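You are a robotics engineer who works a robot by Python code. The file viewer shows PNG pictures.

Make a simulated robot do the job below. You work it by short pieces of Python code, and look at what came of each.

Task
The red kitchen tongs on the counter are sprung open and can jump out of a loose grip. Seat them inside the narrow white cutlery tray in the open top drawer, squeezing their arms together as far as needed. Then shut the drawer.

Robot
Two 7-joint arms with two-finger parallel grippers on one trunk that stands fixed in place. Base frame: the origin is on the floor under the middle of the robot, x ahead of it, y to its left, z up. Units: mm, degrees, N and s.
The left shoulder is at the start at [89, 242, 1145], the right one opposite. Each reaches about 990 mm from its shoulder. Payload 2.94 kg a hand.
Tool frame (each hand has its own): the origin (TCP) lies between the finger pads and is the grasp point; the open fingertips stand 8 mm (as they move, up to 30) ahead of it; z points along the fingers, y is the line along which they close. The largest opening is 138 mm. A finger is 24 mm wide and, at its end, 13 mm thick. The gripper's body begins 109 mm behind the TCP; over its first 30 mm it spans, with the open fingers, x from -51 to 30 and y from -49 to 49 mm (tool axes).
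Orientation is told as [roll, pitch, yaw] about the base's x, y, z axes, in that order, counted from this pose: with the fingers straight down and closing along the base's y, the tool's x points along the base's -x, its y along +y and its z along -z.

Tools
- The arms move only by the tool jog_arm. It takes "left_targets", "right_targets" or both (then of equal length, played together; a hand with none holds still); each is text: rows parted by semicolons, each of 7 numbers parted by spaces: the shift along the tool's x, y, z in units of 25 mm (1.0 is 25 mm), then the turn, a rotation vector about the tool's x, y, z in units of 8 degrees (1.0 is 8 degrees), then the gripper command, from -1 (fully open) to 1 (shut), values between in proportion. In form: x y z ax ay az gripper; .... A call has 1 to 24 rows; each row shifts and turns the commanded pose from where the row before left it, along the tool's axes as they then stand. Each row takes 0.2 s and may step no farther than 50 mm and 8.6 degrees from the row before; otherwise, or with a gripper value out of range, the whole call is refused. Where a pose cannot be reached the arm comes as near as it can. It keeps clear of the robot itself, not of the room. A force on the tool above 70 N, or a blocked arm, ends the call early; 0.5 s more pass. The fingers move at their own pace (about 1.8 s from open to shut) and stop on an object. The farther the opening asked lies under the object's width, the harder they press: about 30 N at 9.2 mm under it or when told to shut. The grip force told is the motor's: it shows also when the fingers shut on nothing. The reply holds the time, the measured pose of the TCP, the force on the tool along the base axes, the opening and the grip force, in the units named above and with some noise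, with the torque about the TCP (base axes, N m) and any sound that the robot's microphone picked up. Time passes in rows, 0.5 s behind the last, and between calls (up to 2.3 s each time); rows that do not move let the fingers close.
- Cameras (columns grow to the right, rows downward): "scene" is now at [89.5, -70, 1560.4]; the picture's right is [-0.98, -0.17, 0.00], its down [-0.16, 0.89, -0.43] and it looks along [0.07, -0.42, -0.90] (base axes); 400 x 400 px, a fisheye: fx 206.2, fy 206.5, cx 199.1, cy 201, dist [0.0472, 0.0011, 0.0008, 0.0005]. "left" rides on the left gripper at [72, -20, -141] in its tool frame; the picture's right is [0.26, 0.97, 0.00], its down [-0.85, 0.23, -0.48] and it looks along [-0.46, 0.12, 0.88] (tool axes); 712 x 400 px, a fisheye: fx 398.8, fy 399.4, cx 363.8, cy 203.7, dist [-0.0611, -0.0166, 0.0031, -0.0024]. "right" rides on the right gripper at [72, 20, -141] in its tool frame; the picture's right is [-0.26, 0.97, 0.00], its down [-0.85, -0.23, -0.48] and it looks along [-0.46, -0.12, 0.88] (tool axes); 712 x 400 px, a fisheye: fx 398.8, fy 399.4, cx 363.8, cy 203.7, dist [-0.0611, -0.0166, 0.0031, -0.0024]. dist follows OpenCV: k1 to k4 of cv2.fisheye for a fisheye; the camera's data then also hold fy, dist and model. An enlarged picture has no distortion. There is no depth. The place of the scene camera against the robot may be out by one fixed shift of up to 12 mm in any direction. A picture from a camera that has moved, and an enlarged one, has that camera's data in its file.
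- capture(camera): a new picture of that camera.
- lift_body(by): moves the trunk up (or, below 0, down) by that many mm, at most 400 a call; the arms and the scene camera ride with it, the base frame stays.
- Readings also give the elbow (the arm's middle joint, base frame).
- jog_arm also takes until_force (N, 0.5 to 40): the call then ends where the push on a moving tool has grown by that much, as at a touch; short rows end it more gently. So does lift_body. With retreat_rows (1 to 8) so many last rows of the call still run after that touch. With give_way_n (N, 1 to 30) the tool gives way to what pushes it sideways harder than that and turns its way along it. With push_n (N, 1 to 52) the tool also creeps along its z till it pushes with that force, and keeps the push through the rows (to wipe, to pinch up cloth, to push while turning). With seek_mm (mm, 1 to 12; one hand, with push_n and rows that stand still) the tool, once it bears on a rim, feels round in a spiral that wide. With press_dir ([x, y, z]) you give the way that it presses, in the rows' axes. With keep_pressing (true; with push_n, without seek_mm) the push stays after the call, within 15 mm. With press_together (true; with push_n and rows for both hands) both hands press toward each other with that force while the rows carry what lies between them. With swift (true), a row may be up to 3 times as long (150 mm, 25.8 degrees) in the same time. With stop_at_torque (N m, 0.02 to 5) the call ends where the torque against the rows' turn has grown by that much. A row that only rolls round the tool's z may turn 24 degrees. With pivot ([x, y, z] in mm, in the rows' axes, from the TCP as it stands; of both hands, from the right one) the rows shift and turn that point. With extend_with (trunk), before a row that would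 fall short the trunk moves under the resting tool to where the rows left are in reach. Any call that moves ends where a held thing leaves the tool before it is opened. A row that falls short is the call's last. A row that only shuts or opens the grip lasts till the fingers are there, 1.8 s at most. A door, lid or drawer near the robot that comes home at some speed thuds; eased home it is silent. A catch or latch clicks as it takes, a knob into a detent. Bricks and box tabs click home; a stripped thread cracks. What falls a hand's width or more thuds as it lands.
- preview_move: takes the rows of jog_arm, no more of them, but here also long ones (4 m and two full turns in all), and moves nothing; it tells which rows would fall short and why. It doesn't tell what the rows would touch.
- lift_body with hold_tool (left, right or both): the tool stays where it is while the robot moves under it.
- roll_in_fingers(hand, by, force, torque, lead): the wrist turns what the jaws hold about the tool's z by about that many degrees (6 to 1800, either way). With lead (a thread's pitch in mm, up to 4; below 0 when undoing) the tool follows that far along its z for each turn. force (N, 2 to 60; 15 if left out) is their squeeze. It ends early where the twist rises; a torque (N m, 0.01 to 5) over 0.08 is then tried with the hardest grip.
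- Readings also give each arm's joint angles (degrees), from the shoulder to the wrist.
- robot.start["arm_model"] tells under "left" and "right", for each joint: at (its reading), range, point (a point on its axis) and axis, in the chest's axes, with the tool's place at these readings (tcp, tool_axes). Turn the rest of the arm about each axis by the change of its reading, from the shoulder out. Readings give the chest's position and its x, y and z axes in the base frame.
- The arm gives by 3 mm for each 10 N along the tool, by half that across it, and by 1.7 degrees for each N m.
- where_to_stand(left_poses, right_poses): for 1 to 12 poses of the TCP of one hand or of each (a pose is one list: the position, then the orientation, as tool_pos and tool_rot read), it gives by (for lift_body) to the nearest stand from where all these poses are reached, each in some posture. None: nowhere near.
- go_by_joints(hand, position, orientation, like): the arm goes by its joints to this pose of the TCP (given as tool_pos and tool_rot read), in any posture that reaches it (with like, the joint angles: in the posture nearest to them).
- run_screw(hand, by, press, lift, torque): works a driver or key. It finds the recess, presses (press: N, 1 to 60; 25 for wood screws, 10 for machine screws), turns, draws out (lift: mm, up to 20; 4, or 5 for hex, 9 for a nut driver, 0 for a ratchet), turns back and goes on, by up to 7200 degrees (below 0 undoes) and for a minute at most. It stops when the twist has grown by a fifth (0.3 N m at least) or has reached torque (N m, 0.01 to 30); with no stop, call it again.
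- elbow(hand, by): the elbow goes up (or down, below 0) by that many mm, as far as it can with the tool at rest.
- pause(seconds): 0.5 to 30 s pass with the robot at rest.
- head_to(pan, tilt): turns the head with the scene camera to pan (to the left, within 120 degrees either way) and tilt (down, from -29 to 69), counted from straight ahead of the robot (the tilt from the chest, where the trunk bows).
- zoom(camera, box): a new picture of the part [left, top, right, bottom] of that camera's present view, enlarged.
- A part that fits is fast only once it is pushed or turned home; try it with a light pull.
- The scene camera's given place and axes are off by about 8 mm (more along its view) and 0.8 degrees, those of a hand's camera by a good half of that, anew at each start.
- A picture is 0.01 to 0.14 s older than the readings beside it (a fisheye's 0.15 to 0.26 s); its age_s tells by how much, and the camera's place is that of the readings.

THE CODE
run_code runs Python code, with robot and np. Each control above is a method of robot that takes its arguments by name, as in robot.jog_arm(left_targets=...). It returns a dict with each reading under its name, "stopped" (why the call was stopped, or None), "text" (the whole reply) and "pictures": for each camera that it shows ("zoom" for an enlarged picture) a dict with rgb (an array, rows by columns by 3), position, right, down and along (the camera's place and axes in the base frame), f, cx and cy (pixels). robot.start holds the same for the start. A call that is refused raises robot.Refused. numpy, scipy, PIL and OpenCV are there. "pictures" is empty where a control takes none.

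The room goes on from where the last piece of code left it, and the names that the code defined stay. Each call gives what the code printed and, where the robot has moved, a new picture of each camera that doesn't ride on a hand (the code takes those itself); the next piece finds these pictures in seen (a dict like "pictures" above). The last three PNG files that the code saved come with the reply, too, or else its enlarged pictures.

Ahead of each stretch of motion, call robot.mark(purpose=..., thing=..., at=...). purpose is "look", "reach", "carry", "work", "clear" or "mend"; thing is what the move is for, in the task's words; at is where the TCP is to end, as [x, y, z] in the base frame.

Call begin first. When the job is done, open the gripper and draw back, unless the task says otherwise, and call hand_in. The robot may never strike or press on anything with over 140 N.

Request:
begin()

```text
The code runs in /workdir/runs/start0.
t: 0.0
left_tool_pos: [502.4, -88.6, 1054.1]
left_tool_rot: [0.1, 0.1, 0.0]
left_wrist_force: [-0.9, 0.2, -0.4]
left_ft_torque: [0.0, -0.01, 0.0]
left_grip_width: 138.2
left_grip_force: 0.2
left_joint angles: [96.2, 22.7, -47.1, 102.4, 96.5, -115.1, 100.5]
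left_elbow: [461.1, 236.9, 1163.2]
right_tool_pos: [84.0, -571.0, 1029.5]
right_tool_rot: [0.1, 0.0, 0.0]
right_wrist_force: [0.2, 0.0, 0.5]
right_ft_torque: [0.02, 0.0, 0.01]
right_grip_width: 137.7
right_grip_force: 0.2
right_joint angles: [129.4, 45.5, 90.9, 122.0, -121.6, -72.1, -137.8]
right_elbow: [356.6, -375.5, 1375.6]
trunk travel left (down, up): [-298.0, 436.0]
chest position: [45.2, -1.1, 1126.7]
chest axes: [[0.9924, 0.0, -0.1233], [0.0, 1.0, 0.0003], [0.1233, -0.0003, 0.9924]]
head pan, tilt: [-79.9, 64.8]
at 0 s; pictures: scene
```

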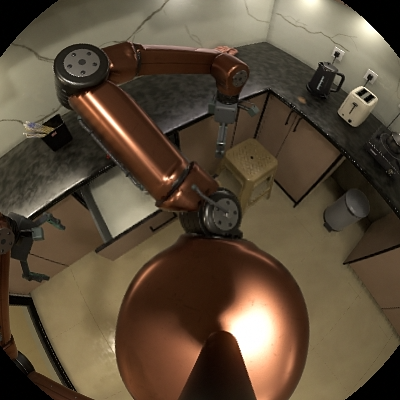

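```python
import cv2
from PIL import Image
s=robot.start
print(s.keys())
print(s['arm_model'])
for k,v in s['pictures'].items():
    print(k,{a:b for a,b in v.items() if a!='rgb'})
def save(p,name,scale=1):
    im=Image.fromarray(np.asarray(p['rgb']).astype(np.uint8))
    if scale!=1: im=im.resize((int(im.width*scale),int(im.height*scale)),Image.LANCZOS)
    im.save(name)
r=robot.capture(camera='scene'); sc=r['pictures']['scene']; save(sc,'scene.png',2.5)
r=robot.capture(camera='left'); pl=r['pictures']['left']; save(pl,'left.png',1.5)
r=robot.capture(camera='right'); pr=r['pictures']['right']; save(pr,'right.png',1.5)
print(r['text'])
print({a:b for a,b in pl.items() if a!='rgb'})
print({a:b for a,b in pr.items() if a!='rgb'})
```

```text
dict_keys(['stopped', 'text', 't', 'left_tool_pos', 'left_tool_rot', 'left_wrist_force', 'left_ft_torque', 'left_grip_width', 'left_grip_force', 'left_joint angles', 'left_elbow', 'right_tool_pos', 'right_tool_rot', 'right_wrist_force', 'right_ft_torque', 'right_grip_width', 'right_grip_force', 'right_joint angles', 'right_elbow', 'trunk travel left (down, up)', 'chest position', 'chest axes', 'head pan, tilt', 'pictures', 'arm_model'])
{'left': {'at': [96.2, 22.73, -47.1, 102.41, 96.47, -115.05, 100.49], 'range': [[-66.0, 170.0], [-23.0, 147.0], [-147.0, 147.0], [2.0, 144.0], [-164.0, 164.0], [-115.0, 115.0], [-172.0, 172.0]], 'point': [[19.6, 175.3, 0.1], [41.3, 242.1, 23.2], [152.5, 248.9, 37.9], [411.7, 236.3, 86.3], [418.4, 133.6, 137.6], [431.6, -87.7, 239.6], [438.3, -87.7, 185.0]], 'axis': [[0.0001, -0.9554, -0.2952], [-0.1083, -0.2935, 0.9498], [-0.9895, -0.0606, -0.1316], [0.1448, -0.4345, -0.889], [0.216, 0.8906, -0.4002], [-0.9758, 0.1821, -0.1212], [-0.1232, 0.0003, 0.9924]], 'slides': [False, False, False, False, False,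 False, False], 'tcp': [463.2, -87.8, -15.4], 'tool_axes': [[-0.9924, 0.0001, -0.1232], [0.0002, 1.0, -0.0003], [0.1232, -0.0003, -0.9924]]}, 'right': {'at': [129.42, 45.5, 90.94, 122.04, -121.59, -72.13, -137.85], 'range': [[-66.0, 170.0], [-23.0, 147.0], [-147.0, 147.0], [2.0, 144.0], [-164.0, 164.0], [-115.0, 115.0], [-172.0, 172.0]], 'point': [[19.6, -174.6, 0.2], [36.5, -237.9, 34.3], [112.8, -270.2, 110.1], [279.7, -375.2, 285.6], [218.8, -469.3, 259.8], [19.5, -570.9, 162.4], [26.3, -570.9, 107.8]], 'axis': [[-0.0001, -0.9552, 0.2958], [0.6352, -0.2286, -0.7377], [0.6799, -0.2877, 0.6746], [0.6412, -0.2133, -0.7372], [-0.6624, -0.6388, -0.3913], [-0.6659, 0.7414, -0.083], [0.1233, -0.0004, -0.9924]], 'slides': [False, False, False, False, False, False, False], 'tcp': [51.2, -571.0, -92.6], 'tool_axes': [[-0.9924, 0.0, -0.1233], [0.0001, 1.0, -0.0004], [0.1233, -0.0004, -0.9924]]}}
scene {'position': array([  89.5,  -70. , 1560.4]), 'right': array([-9.846e-01, -1.745e-01,  3.000e-04]), 'down': array([-0.158 ,  0.8909, -0.4259]), 'along': array([ 0.0741, -0.4194, -0.9048]), 'f': 206.2, 'cx': 199.1, 'cy': 201.0, 'fy': 206.5, 'dist': array([0.0472, 0.0011, 0.0008, 0.0005]), 'model': 'fisheye', 'age_s': 0.211}
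right {'position': array([  13. , -552.1, 1171.1]), 'right': array([ 2.612e-01,  9.653e-01, -4.000e-04]), 'down': array([ 0.8498, -0.2298,  0.4744]), 'along': array([ 0.4578, -0.1242, -0.8803]), 'f': 398.8, 'cx': 363.8, 'cy': 203.7, 'fy': 399.4, 'dist': array([-0.0611, -0.0166,  0.0031, -0.0024]), 'model': 'fisheye', 'age_s': 0.185}
left {'position': array([ 431.2, -108.9, 1196.2]), 'right': array([-0.2638,  0.9646,  0.0021]), 'down': array([0.8486, 0.231 , 0.4759]), 'along': array([ 0.4586,  0.1273, -0.8794]), 'f': 398.8, 'cx': 363.8, 'cy': 203.7, 'fy': 399.4, 'dist': array([-0.0611, -0.0166,  0.0031, -0.0024]), 'model': 'fisheye', 'age_s': 0.21}
taken
{'position': array([ 431.2, -108.9, 1196.2]), 'right': array([-0.2638,  0.9646,  0.0021]), 'down': array([0.8486, 0.231 , 0.4759]), 'along': array([ 0.4586,  0.1273, -0.8794]), 'f': 398.8, 'cx': 363.8, 'cy': 203.7, 'fy': 399.4, 'dist': array([-0.0611, -0.0166,  0.0031, -0.0024]), 'model': 'fisheye', 'age_s': 0.21}
{'position': array([  13. , -552.1, 1171.1]), 'right': array([ 2.612e-01,  9.653e-01, -4.000e-04]), 'down': array([ 0.8498, -0.2298,  0.4744]), 'along': array([ 0.4578, -0.1242, -0.8803]), 'f': 398.8, 'cx': 363.8, 'cy': 203.7, 'fy': 399.4, 'dist': array([-0.0611, -0.0166,  0.0031, -0.0024]), 'model': 'fisheye', 'age_s': 0.185}
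at 0 s; pictures: scene.png, left.png, right.png
```

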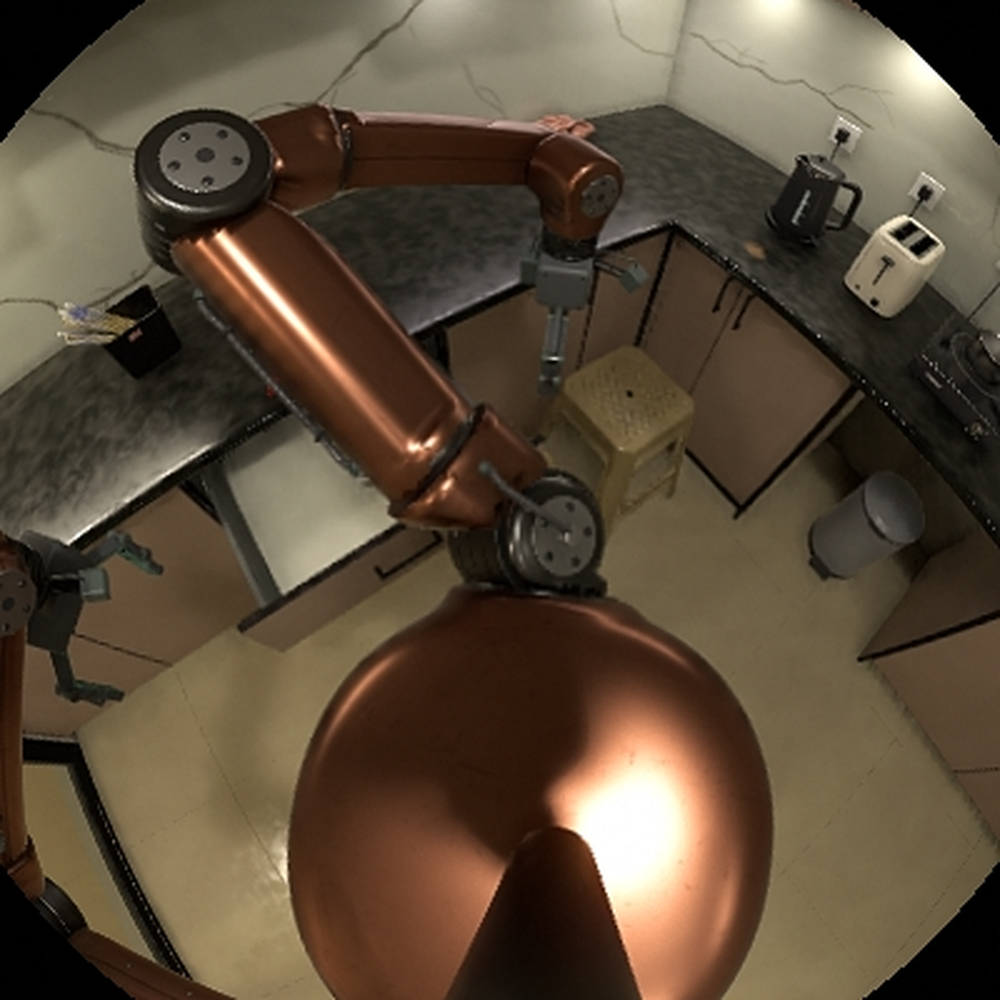

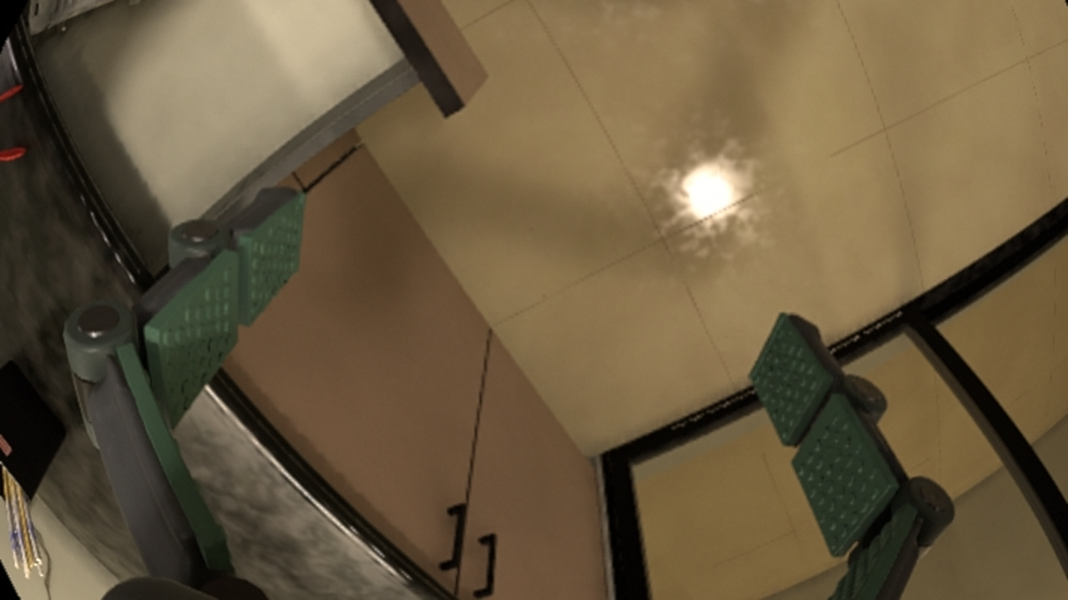

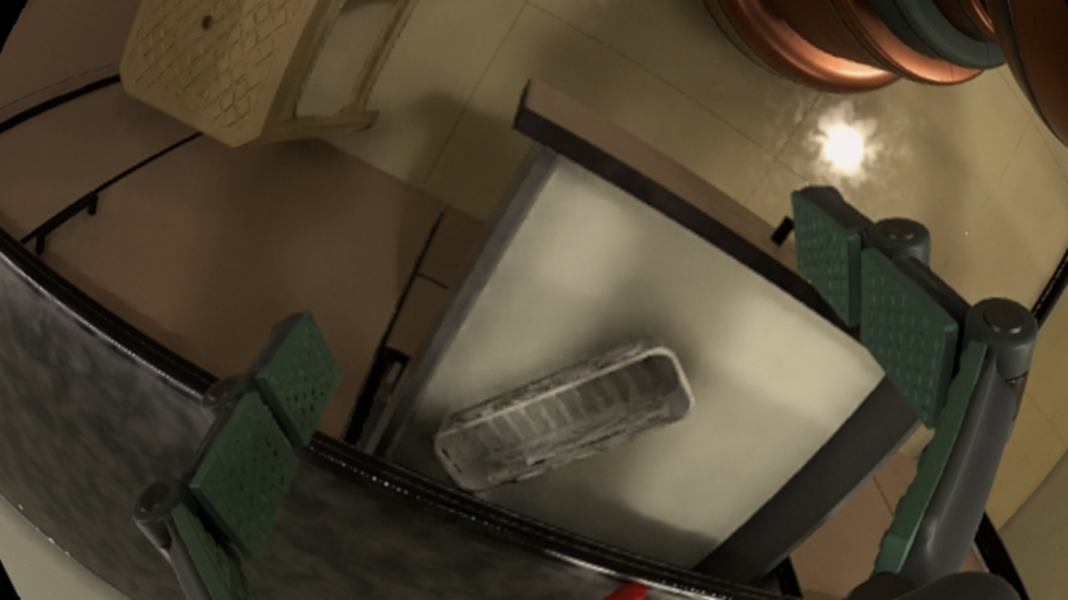

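```python
from scipy.spatial.transform import Rotation as Rot
np.set_printoptions(suppress=True,precision=2)
def Rcam(p): return np.stack([p['right'],p['down'],p['along']],1)
def ray(p,u,v):
    x=(u-p['cx'])/p['f']; y=(v-p['cy'])/p.get('fy',p['f'])
    if p.get('model')=='fisheye':
        td=np.hypot(x,y); k=p['dist']; t=td
        for _ in range(30):
            t=td/(1+k[0]*t**2+k[1]*t**4+k[2]*t**6+k[3]*t**8)
        d=np.array([x/td*np.sin(t),y/td*np.sin(t),np.cos(t)]) if td>1e-9 else np.array([0,0,1.])
    else:
        d=np.array([x,y,1.]); d/=np.linalg.norm(d)
    return Rcam(p)@d
def onz(p,u,v,z):
    d=ray(p,u,v); o=np.array(p['position']); return o+d*(z-o[2])/d[2]
def proj(p,P):
    P=np.asarray(P,float); q=(P-p['position'])@Rcam(p)
    if p.get('model')=='fisheye':
        r=np.hypot(q[...,0],q[...,1])+1e-12; t=np.arctan2(r,q[...,2]); k=p['dist']
        td=t*(1+k[0]*t**2+k[1]*t**4+k[2]*t**6+k[3]*t**8); td=np.where(t>1.35,10,td)
        x=q[...,0]/r*td; y=q[...,1]/r*td
    else:
        x=q[...,0]/q[...,2]; y=q[...,1]/q[...,2]
    return np.stack([x*p['f']+p['cx'],y*p.get('fy',p['f'])+p['cy']],-1)
def tri(obs):
    A=np.zeros((3,3)); b=np.zeros(3); L=[]
    for p,u,v in obs:
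        d=ray(p,u,v); M=np.eye(3)-np.outer(d,d); A+=M; b+=M@p['position']; L.append((M,p['position']))
    X=np.linalg.solve(A,b); return X,[round(float(np.linalg.norm(M@(X-o))),1) for M,o in L]
def ortho(p,z,xr,yr,res=1.0,grid=50,name=None,gain=1.0):
    xs=np.arange(xr[0],xr[1],res); ys=np.arange(yr[1],yr[0],-res)
    X,Y=np.meshgrid(xs,ys); P=np.stack([X,Y,np.full_like(X,z,dtype=float)],-1)
    uv=proj(p,P).astype(np.float32)
    im=cv2.remap(np.asarray(p['rgb']).astype(np.uint8),uv[...,0],uv[...,1],cv2.INTER_CUBIC)
    im=np.clip(im.astype(float)*gain,0,255).astype(np.uint8).copy()
    if grid:
        ov=im.copy()
        for x in range(int(np.ceil(xr[0]/grid)*grid),int(xr[1]),grid):
            c=int(round((x-xr[0])/res)); cv2.line(ov,(c,0),(c,im.shape[0]),(0,255,255),1); 
        for y in range(int(np.ceil(yr[0]/grid)*grid),int(yr[1]),grid):
            c=int(round((yr[1]-y)/res)); cv2.line(ov,(0,c),(im.shape[1],c),(0,255,255),1)
        im=cv2.addWeighted(im,0.75,ov,0.25,0)
        for x in range(int(np.ceil(xr[0]/grid)*grid),int(xr[1]),grid):
            c=int(round((x-xr[0])/res)); cv2.putText(im,str(x),(c+2,12),0,0.4,(255,255,0),1)
        for y in range(int(np.ceil(yr[0]/grid)*grid),int(yr[1]),grid):
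            c=int(round((yr[1]-y)/res)); cv2.putText(im,str(y),(2,c-2),0,0.4,(255,255,0),1)
    if name: Image.fromarray(im).save(name)
    return im
# drawer front corner (far +x), top outer
print(tri([(sc,240/2.5,631/2.5),(pl,465/1.5,107/1.5)]))
print(tri([(sc,281/2.5,652/2.5),(pl,487/1.5,76/1.5)]))
print(tri([(sc,270/2.5,393/2.5),(pl,26/1.5,152/1.5)]))
print(tri([(pr,647/1.5,589/1.5),(pl,22/1.5,88/1.5)]))
print(tri([(pr,207/1.5,22/1.5),(sc,630/2.5,394/2.5)]))
ortho(sc,850,(-300,900),(-1200,0),1.2,100,'o1.png',1.4)
ortho(pl,850,(-300,900),(-1200,0),1.2,100,'o2.png',1.4)
ortho(pr,850,(-300,900),(-1200,0),1.2,100,'o3.png',1.4)
```

```text
(array([ 501.66, -134.21,  825.33]), [6.8, 6.8])
(array([ 500.58, -133.09,  657.89]), [10.0, 10.0])
(array([ 586.74, -536.37,  855.98]), [5.5, 5.5])
(array([ 532.77, -585.27,  826.21]), [2.4, 2.4])
(array([-132.92, -972.22,  456.25]), [15.3, 15.3])
at 0 s; pictures: o1.png, o2.png, o3.png
```

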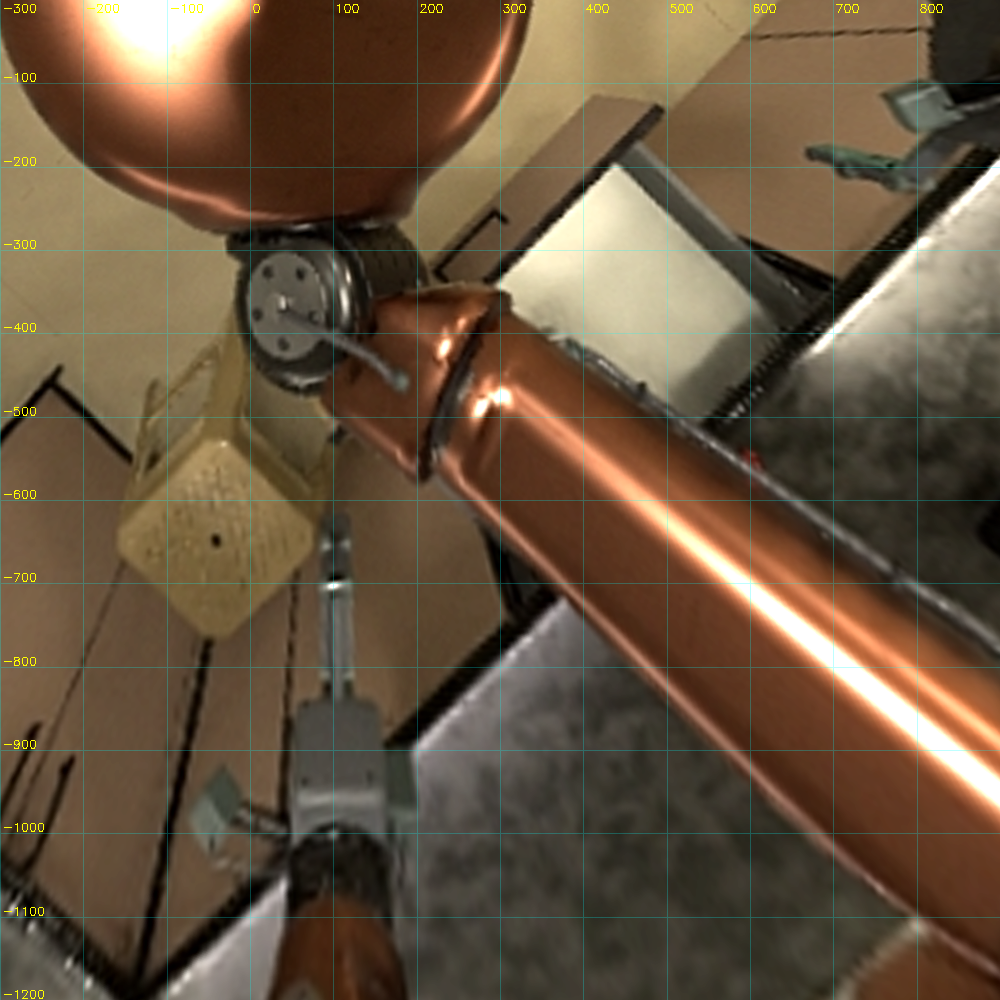

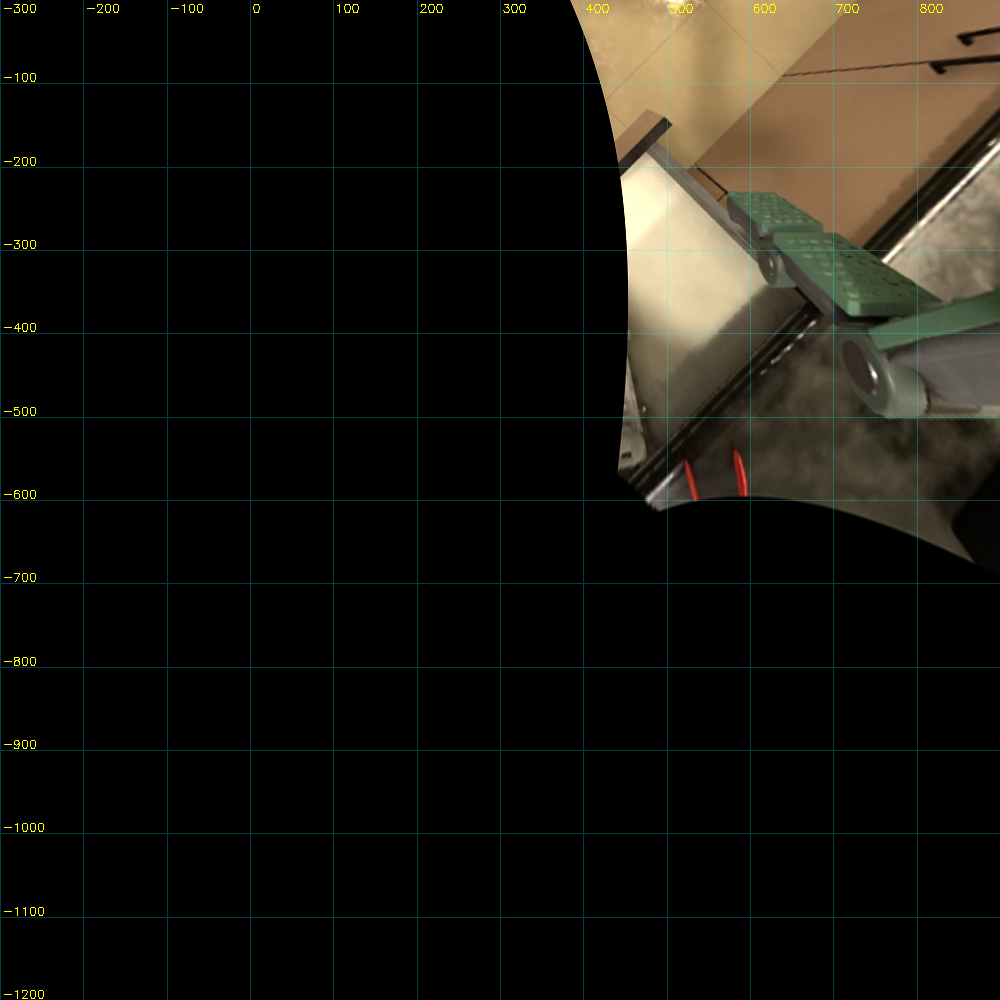

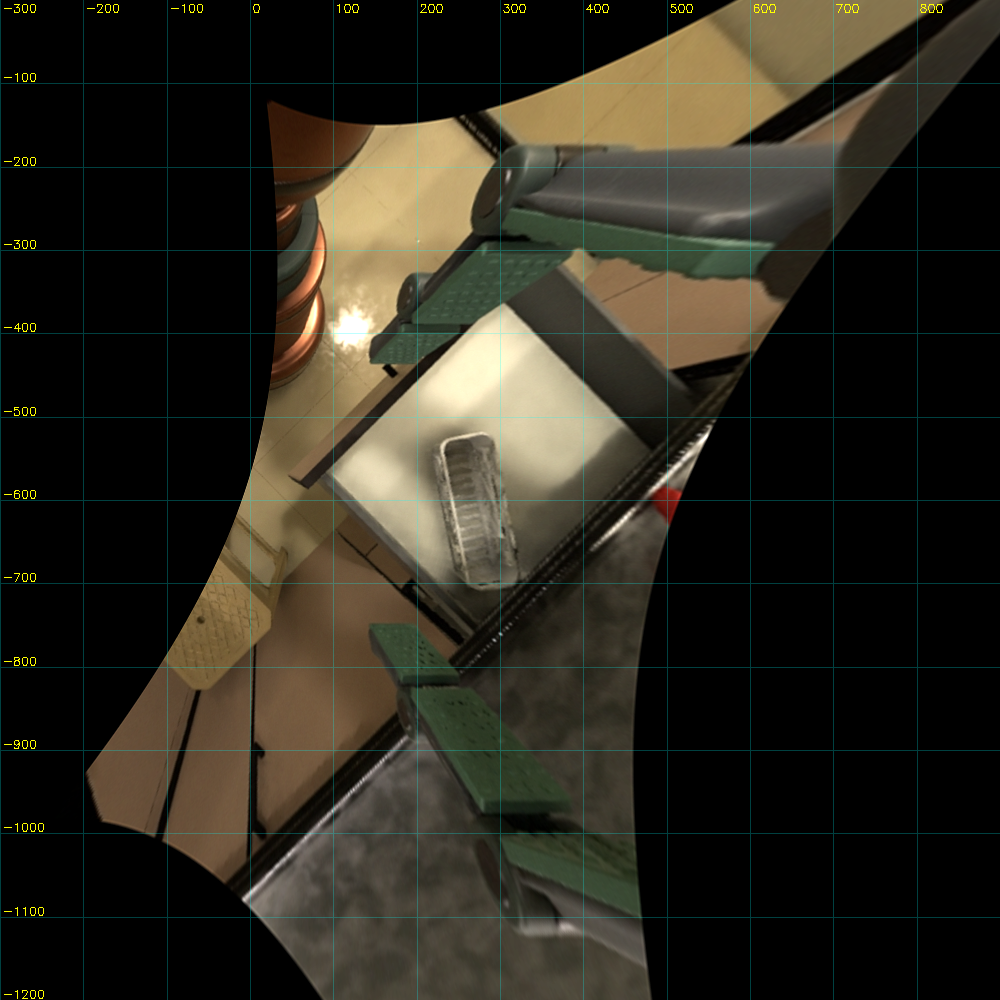

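```python
def zoom(cam,box,name=None):
    r=robot.zoom(camera=cam,box=box); p=r['pictures']['zoom']
    if name: save(p,name)
    return p
z1=zoom('right',[270,190,480,350],'z1.png')
print({a:b for a,b in z1.items() if a!='rgb'},z1['rgb'].shape)
z2=zoom('left',[0,0,150,150],'z2.png')
z3=zoom('scene',[65,130,205,270],'z3.png')
```

```text
{'position': array([  13. , -552.1, 1171.1]), 'right': array([ 0.26,  0.97, -0.  ]), 'down': array([ 0.85, -0.23,  0.47]), 'along': array([ 0.46, -0.12, -0.88]), 'f': 1239.3, 'cx': 315.4, 'cy': 128.6, 'age_s': 0.185} (712, 712, 3)
at 0 s; pictures: z1.png, z2.png, z3.png
```

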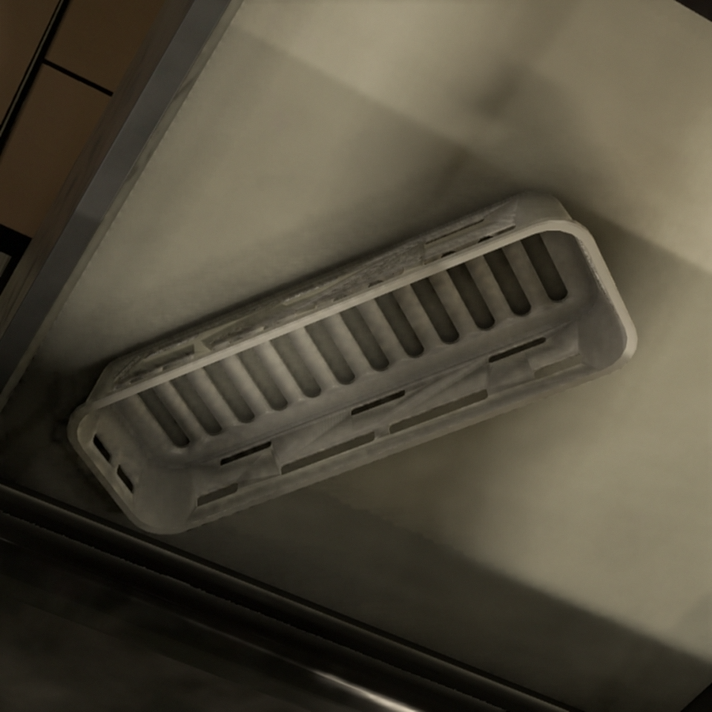

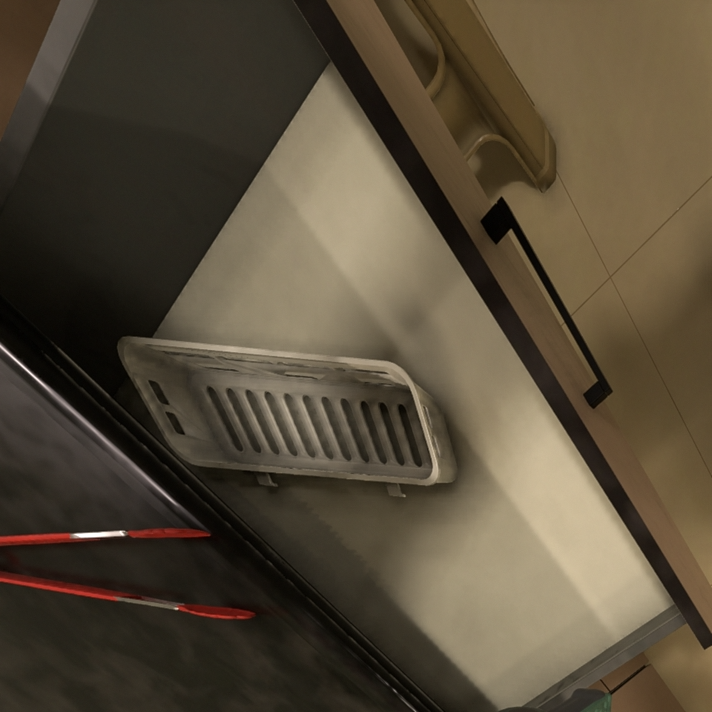

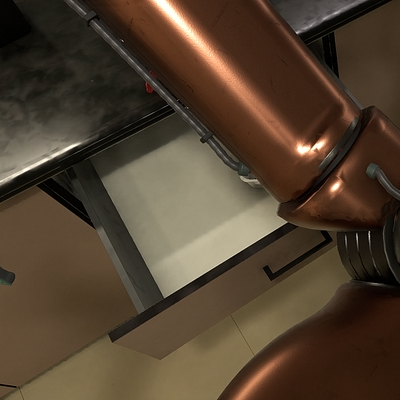

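```python
print({a:b for a,b in z2.items() if a!='rgb'})
# end slots of the tray
print('slot a',tri([(z1,101,447),(z2,158,392)]))
print('slot b',tri([(z1,126,479),(z2,175,423)]))
print('floor slot near +x end',tri([(z1,560,300),(z2,421,467)]))
print('floor slot far +x end',tri([(z1,185,447),(z2,242,452)]))
print('floor corner',tri([(pr,557/1.5,156/1.5),(z2,330,62)]))
for z in (710,):
    a=ortho(z1,z,(250,500),(-820,-440),0.5,50,None,1.8)
    b=ortho(z2,z,(250,500),(-820,-440),0.5,50,None,1.8)
    Image.fromarray(np.hstack([a,b])).save('o1.png')
a=ortho(pr,830,(250,700),(-820,-370),0.75,50,None,2.5)
b=ortho(z2,830,(250,700),(-820,-370),0.75,50,None,2.5)
Image.fromarray(np.hstack([a,b])).save('o2.png')
z4=zoom('right',[330,300,500,400],'z4.png')
```

```text
{'position': array([ 431.2, -108.9, 1196.2]), 'right': array([-0.26,  0.96,  0.  ]), 'down': array([0.85, 0.23, 0.48]), 'along': array([ 0.46,  0.13, -0.88]), 'f': 357.7, 'cx': 767.0, 'cy': 767.0, 'age_s': 0.21}
slot a (array([ 437.74, -787.91,  661.55]), [0.7, 0.7])
slot b (array([ 462.37, -781.98,  662.31]), [0.4, 0.4])
floor slot near +x end (array([ 427.23, -533.92,  642.54]), [7.4, 7.4])
floor slot far +x end (array([ 473.58, -754.28,  632.99]), [0.3, 0.3])
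floor corner (array([ 149.22, -579.55,  624.62]), [3.0, 3.0])
at 0 s; pictures: o1.png, o2.png, z4.png
```

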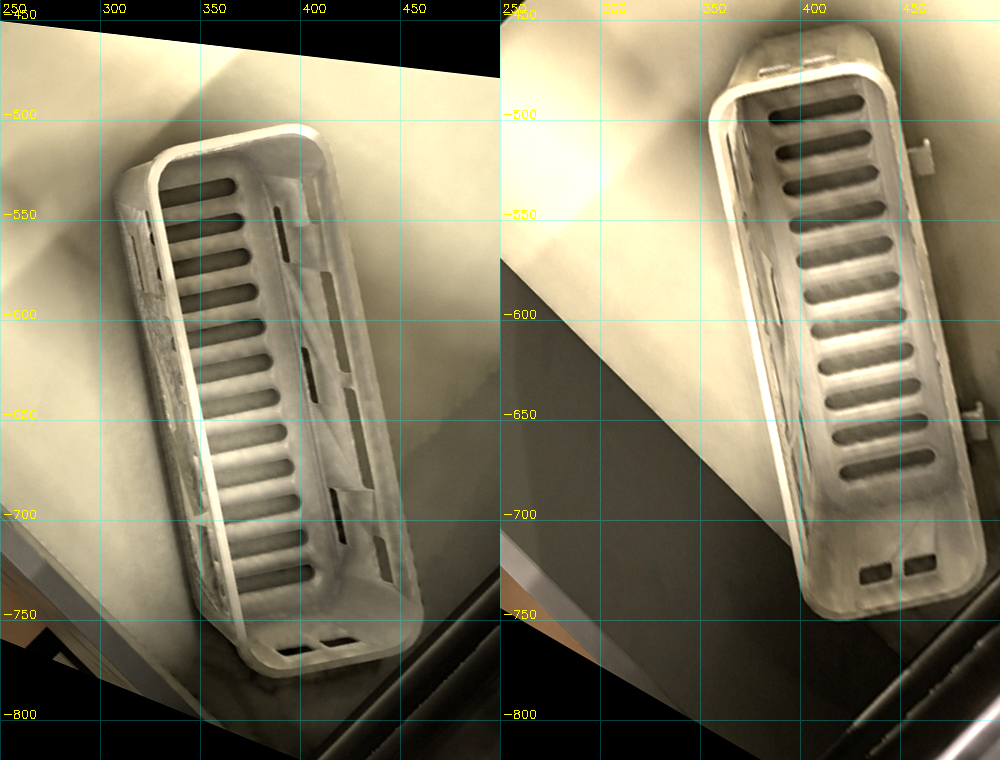

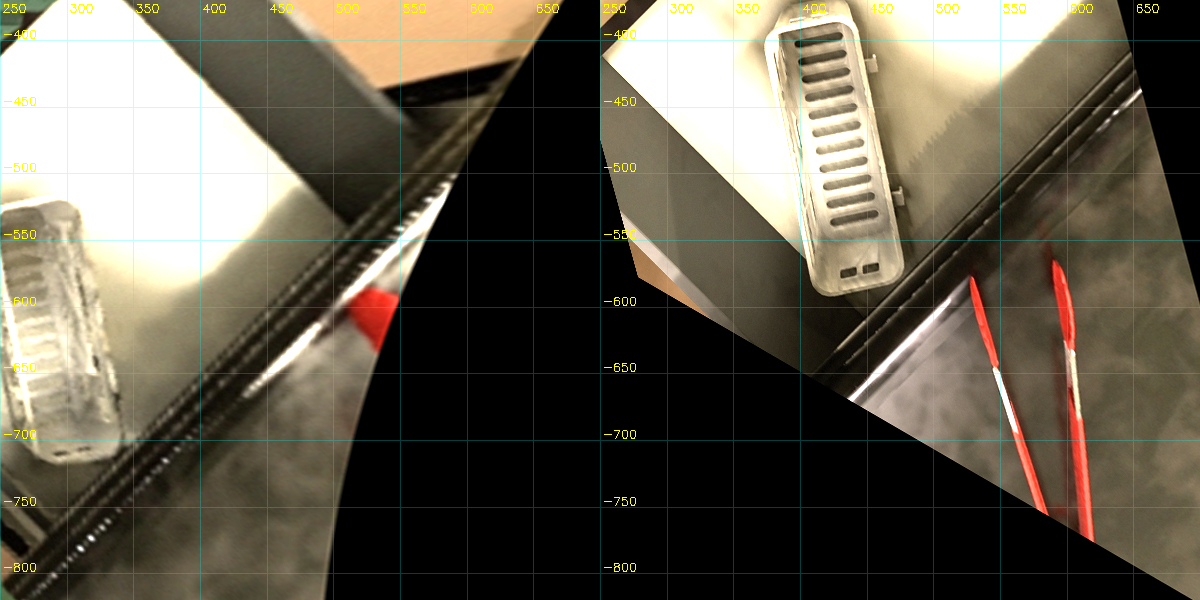

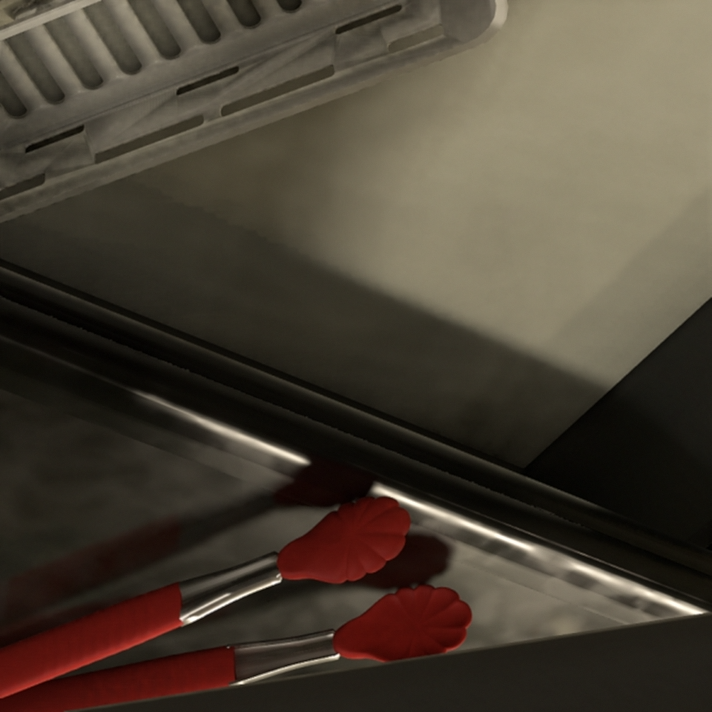

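```python
print('tipA',tri([(z4,410,517),(z2,211,534)]))
print('tipB',tri([(z4,472,613),(z2,256,615)]))
print('neckA',tri([(z4,279,566),(z2,128,534)]))
print('neckB',tri([(z4,335,644),(z2,180,607)]))
print('hA top',tri([(z4,182,625),(z2,73,536)]))
print('hB top',tri([(z4,235,683),(z2,116,598)]))
ims=[]
for z in (675,):
    a=ortho(z1,z,(300,550),(-840,-460),0.5,50,None,1.8)
    b=ortho(z2,z,(300,550),(-840,-460),0.5,50,None,1.8)
    Image.fromarray(np.hstack([a,b])).save('o1.png')
z5=zoom('scene',[0,205,80,290],None); save(z5,'z5.png',2)
z6=zoom('scene',[190,90,265,165],None); save(z6,'z6.png',2)
```

```text
tipA (array([ 530.4 , -583.6 ,  826.79]), [2.1, 2.1])
tipB (array([ 594.15, -570.11,  828.09]), [2.4, 2.4])
neckA (array([ 545.07, -639.19,  832.06]), [1.7, 1.7])
neckB (array([ 601.44, -628.06,  830.64]), [0.6, 0.6])
hA top (array([ 558.97, -680.71,  837.53]), [0.9, 0.9])
hB top (array([ 604.92, -670.67,  837.51]), [0.4, 0.4])
at 0 s; pictures: o1.png, z5.png, z6.png
```

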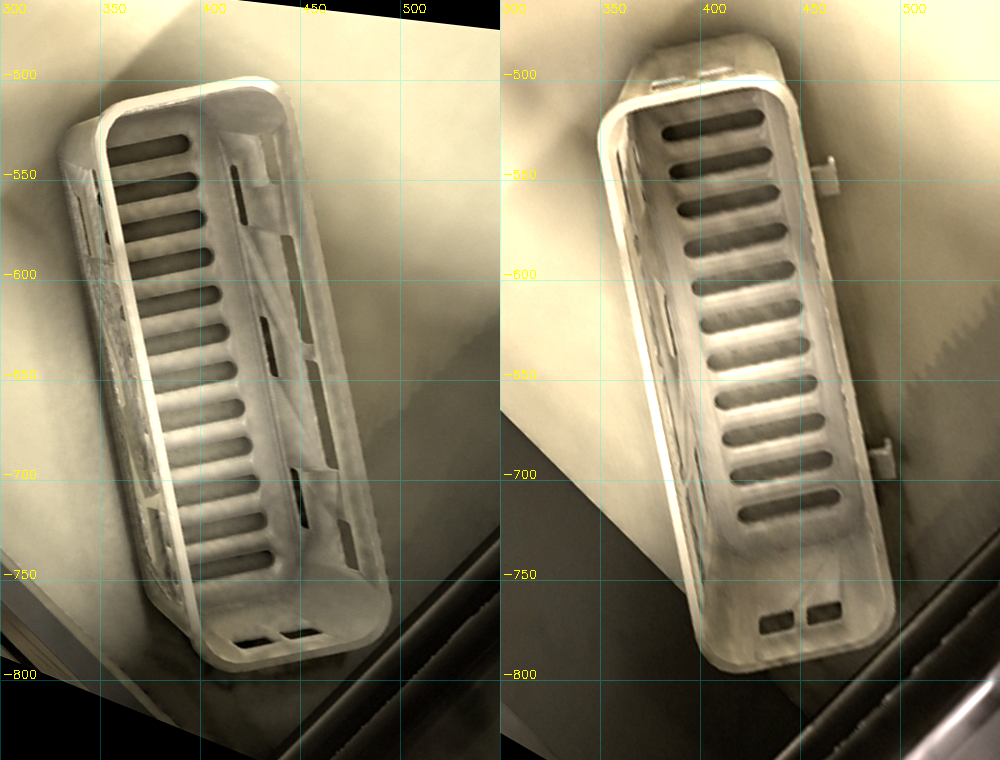

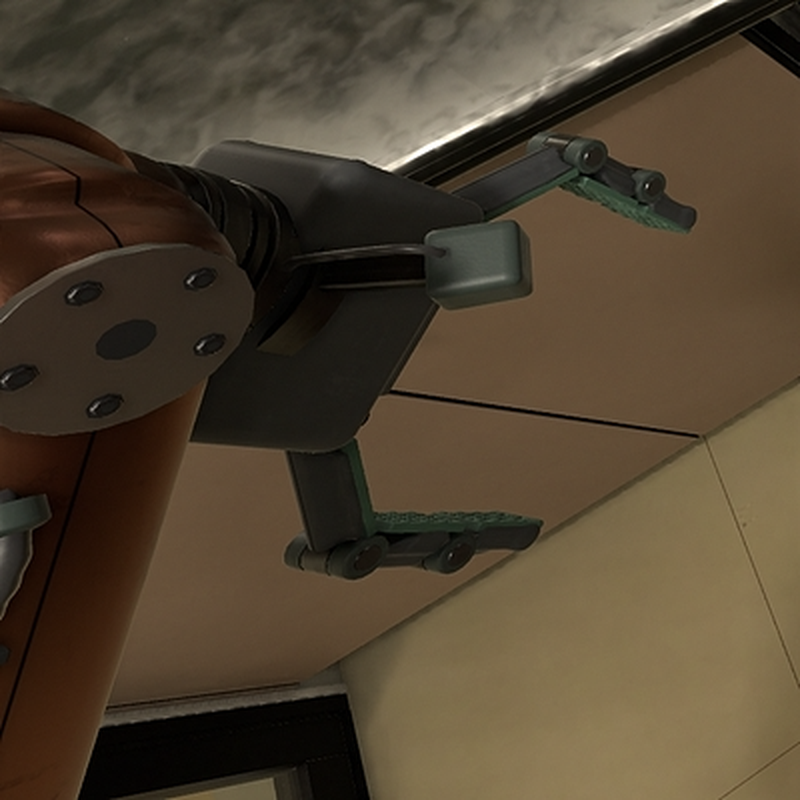

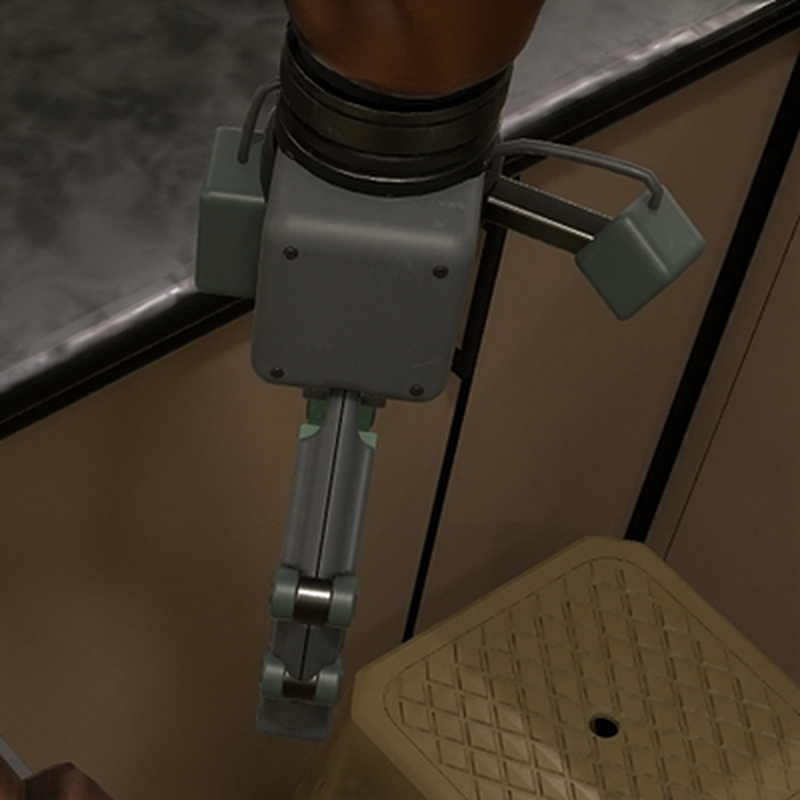

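```python
z7=zoom('right',[220,370,470,400],'z7.png')
R0=np.diag([-1.,1,-1])
def rpy2R(r): return Rot.from_euler('xyz',r,degrees=True).as_matrix()@R0
def R2rpy(R): return Rot.from_matrix(R@R0.T).as_euler('xyz',degrees=True)
Rr=rpy2R(s['right_tool_rot']); Pr=np.array(s['right_tool_pos'])
def on_tool_plane(p,u,v,P,R,ax,val):
    o=R.T@(p['position']-P); d=R.T@ray(p,u,v); return o+d*(val-o[ax])/d[ax]
z8=zoom('right',[510,100,712,300],'z8.png')
z9=zoom('right',[70,195,250,375],'z9.png')
for uv in [(793,190),(797,268),(848,235),(848,325),(865,250),(862,340),(948,315),(925,425)]:
    print(uv,on_tool_plane(pr,uv[0]/1.5,uv[1]/1.5,Pr,Rr,1,69))
```

```text
(793, 190) [15.88 69.   -5.23]
(797, 268) [-7.98 69.   -2.53]
(848, 235) [ 16.74  69.   -37.8 ]
(848, 325) [ -6.08  69.   -36.9 ]
(865, 250) [ 16.88  69.   -45.89]
(862, 340) [ -5.28  69.   -44.7 ]
(948, 315) [ 19.91  69.   -77.2 ]
(925, 425) [ -4.78  69.   -75.03]
at 0 s; pictures: z7.png, z8.png, z9.png
```

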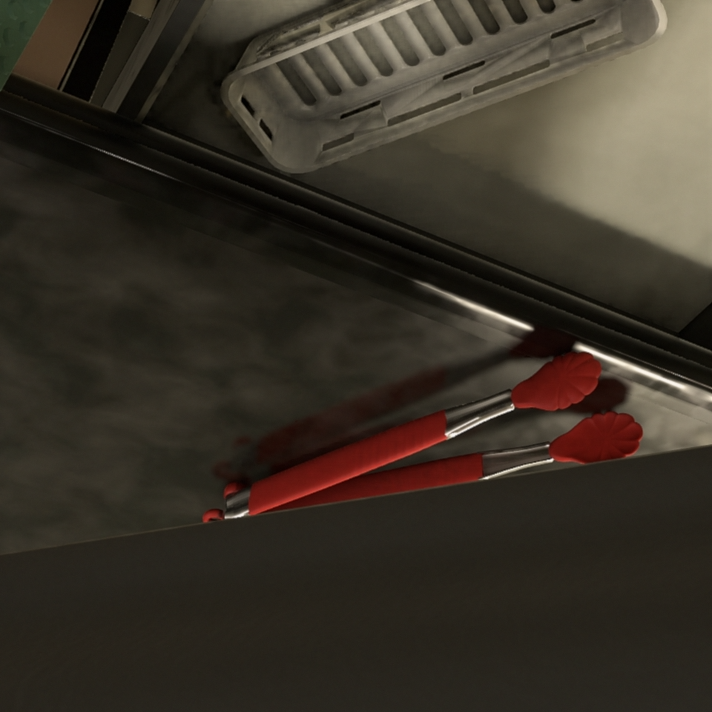

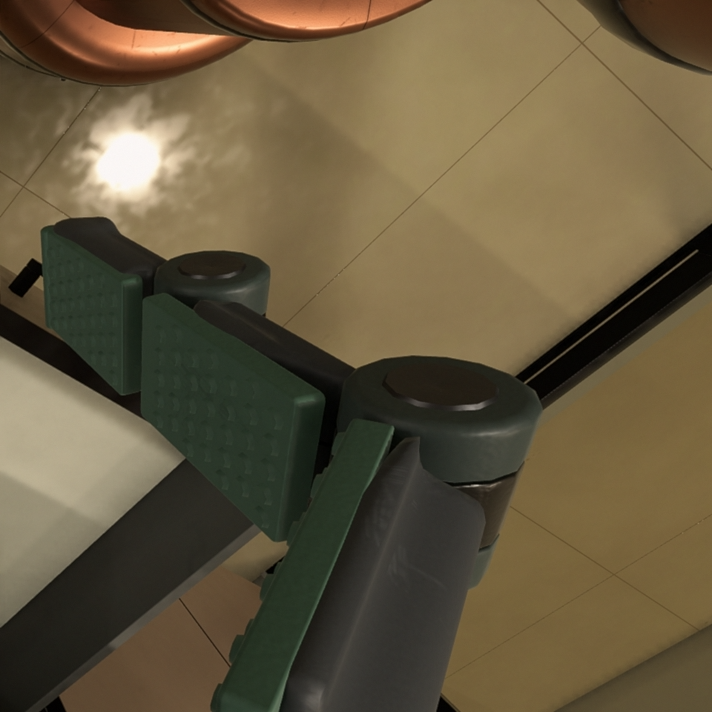

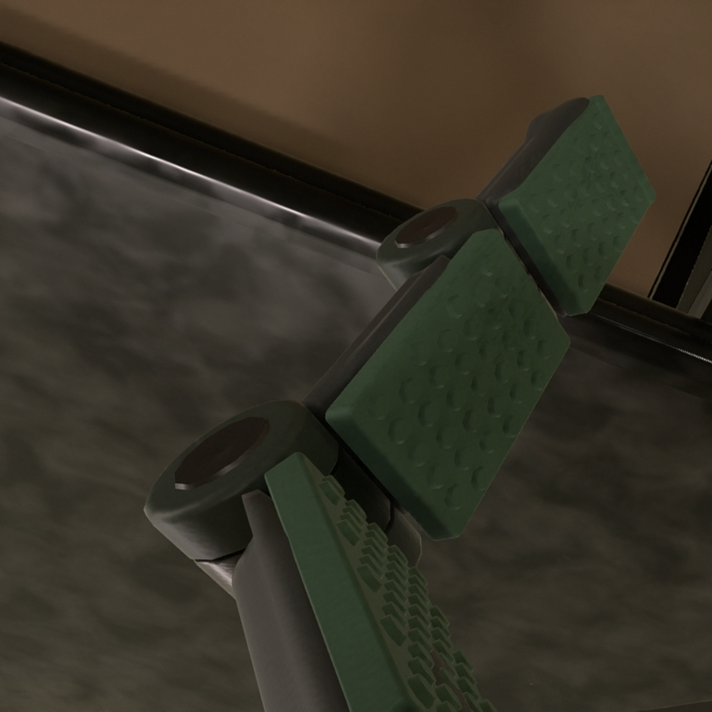

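```python
print('finger +y on x=12')
for n,uv in dict(tip_in=(42,228),tip_out=(108,218),pad1_back=(122,281),kn1_c=(210,265),kn1_out=(270,268),pad2_front=(145,298),pad2_back=(297,400),kn2_c=(440,383),kn2_out=(541,400)).items():
    print(n,on_tool_plane(z8,*uv,Pr,Rr,0,12))
print('finger -y')
for n,uv in dict(tip_in=(603,96),tip_out=(540,115),pad1_back=(508,205),kn1_c=(427,226),kn1_out=(377,252),pad2_front=(497,229),pad2_back=(346,414),kn2_c=(222,452),kn2_out=(145,505)).items():
    print(n,on_tool_plane(z9,*uv,Pr,Rr,0,12))
# tongs in the vertical plane of arm A
def onplane(p,u,v,P0,n):
    d=ray(p,u,v); o=np.array(p['position']); return o+d*((np.array(P0)-o)@n)/(d@n)
A0=np.array([530.4,-583.6,827]); A1=np.array([558,-680.7,827]); a=(A1-A0)/np.linalg.norm(A1-A0); nA=np.cross(a,[0,0,1])
for n,uv in dict(tip=(601,368),head_lo=(566,353),head_hi=(565,409),neck_lo=(511,391),neck_hi=(514,409),h_lo=(444,410),h_hi=(447,439),e_lo=(250,485),e_hi=(249,515),st_hi=(226,518),ring=(202,518)).items():
    X=onplane(z7,*uv,A0,nA); print(n,X,round((X-A0)@a,1))
# edges that run along the counter: show as (d,z) rays, d=(x-y)/sqrt2
def dz(p,u,v):
    r=ray(p,u,v); o=p['position']; return np.array([(o[0]-o[1])/2**.5,o[2]]),np.array([(r[0]-r[1])/2**.5,r[2]])
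def dat(p,u,v,z):
    o,r=dz(p,u,v); return o[0]+r[0]*(z-o[1])/r[1]
for z in (760,780,800,810):
    print(z,'front top inner',dat(pr,515/1.5,127/1.5,z),dat(pr,800/1.5,302/1.5,z),dat(z2,330,62,z),dat(z2,704,650,z),dat(z3,113,342,z),dat(z3,150,305,z))
print(tri([(z3,113,342),(pl,465/1.5,107/1.5)]),tri([(z3,108,335),(pl,446/1.5,117/1.5)]),tri([(z3,161,359),(pl,487/1.5,76/1.5)]))
print('handle end',tri([(z3,270,281),(z2,612,391)]),tri([(z3,332,239),(z2,502,196)]),tri([(pr,783/1.5,217/1.5),(z2,502,196)]))
im=np.clip((np.asarray(z7['rgb'])/255.)**0.5*255*1.3,0,255).astype(np.uint8); Image.fromarray(im).save('a.png')
im=np.clip((np.asarray(z2['rgb'])/255.)**0.5*255*1.3,0,255).astype(np.uint8); Image.fromarray(im).save('b.png')
```

```text
finger +y on x=12
tip_in [12.   71.65  2.78]
tip_out [12.   83.94 -0.7 ]
pad1_back [ 12.    72.77 -29.88]
kn1_c [ 12.    86.43 -31.58]
kn1_out [ 12.    92.33 -37.29]
pad2_front [ 12.    72.73 -37.6 ]
pad2_back [ 12.    73.78 -70.65]
kn2_c [ 12.    87.84 -72.89]
kn2_out [ 12.    92.81 -78.86]
finger -y
tip_in [ 12.   -68.63   2.37]
tip_out [ 12.   -80.97   0.79]
pad1_back [ 12.   -71.07 -31.21]
kn1_c [ 12.   -84.79 -31.82]
kn1_out [ 12.   -90.62 -36.28]
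pad2_front [ 12.   -69.49 -37.74]
pad2_back [ 12.   -70.77 -71.43]
kn2_c [ 12.   -85.43 -73.51]
kn2_out [ 12.   -90.03 -79.39]
tip [ 530.74 -584.79  830.4 ] 1.2
head_lo [ 536.03 -603.42  814.52] 20.6
head_hi [ 537.51 -608.62  845.85] 26.0
neck_lo [ 546.16 -639.04  825.06] 57.6
neck_hi [ 545.93 -638.22  835.96] 56.8
h_lo [ 558.35 -681.94  821.97] 102.2
h_hi [ 557.95 -680.53  839.48] 100.8
e_lo [ 596.62 -816.56  824.91] 242.2
e_hi [ 595.91 -814.07  843.03] 239.6
st_hi [ 600.8  -831.27  839.96] 257.5
ring [ 606.15 -850.1   834.75] 277.1
760 front top inner 480.3977883470614 482.4962409430222 486.10170338833933 484.8699471917501 467.79122333830173 489.26383069601843
780 front top inner 476.4662998382537 478.4626627919882 481.3243842288031 480.1491047033092 458.9204664232831 479.856526870512
800 front top inner 472.5348113294459 474.42908464095416 476.54706506926686 475.4282622148683 450.04970950826436 470.4492230450057
810 front top inner 470.569067075042 472.41229556543715 474.1584054894988 473.0678409706479 445.614331050755 465.7455711322525
(array([ 503.51, -133.29,  814.6 ]), [8.7, 8.7]) (array([ 510.24, -141.76,  824.  ]), [9.7, 9.7]) (array([ 502.52, -134.15,  642.94]), [9.9, 9.9])
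handle end (array([ 324.62, -278.43,  740.2 ]), [6.5, 6.5]) (array([ 236.81, -368.35,  742.68]), [4.4, 4.4]) (array([ 222.98, -393.95,  707.8 ]), [0.6, 0.6])
at 0 s; pictures: a.png, b.png
```

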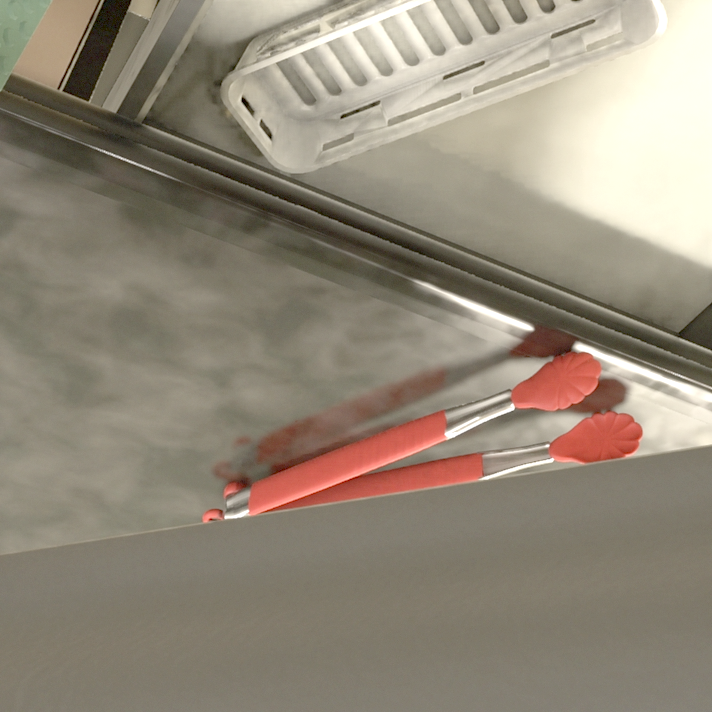

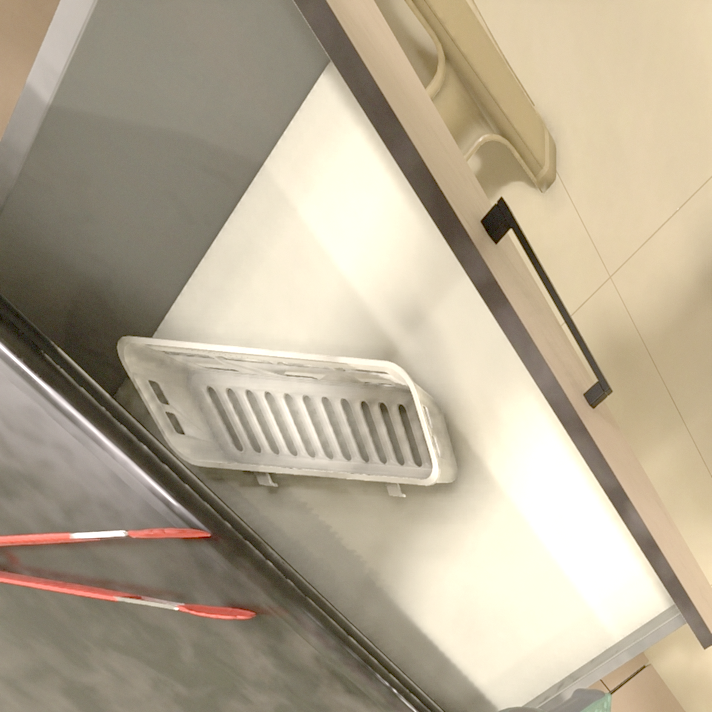

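```python
def bright(p,name,g=0.6,k=1.25):
    im=np.clip((np.asarray(p['rgb'])/255.)**g*255*k,0,255).astype(np.uint8); Image.fromarray(im).save(name); return im
def zoom_at(cam,P,half):
    p=robot.capture(camera=cam)['pictures'][cam]; u,v=proj(p,P); H,W=p['rgb'].shape[:2]
    box=[max(0,u-half),max(0,v-half),min(W,u+half),min(H,v+half)]
    return zoom(cam,[int(round(b)) for b in box])
r0_near=zoom_at('right',[402,-545,660],45); bright(r0_near,'a.png')
r0_far=zoom_at('right',[442,-750,660],45); bright(r0_far,'b.png',0.6,1.6)
l0_tray=zoom('left',[0,0,100,12]); bright(l0_tray,'c.png')
```

```text
at 0 s; pictures: a.png, b.png, c.png
```

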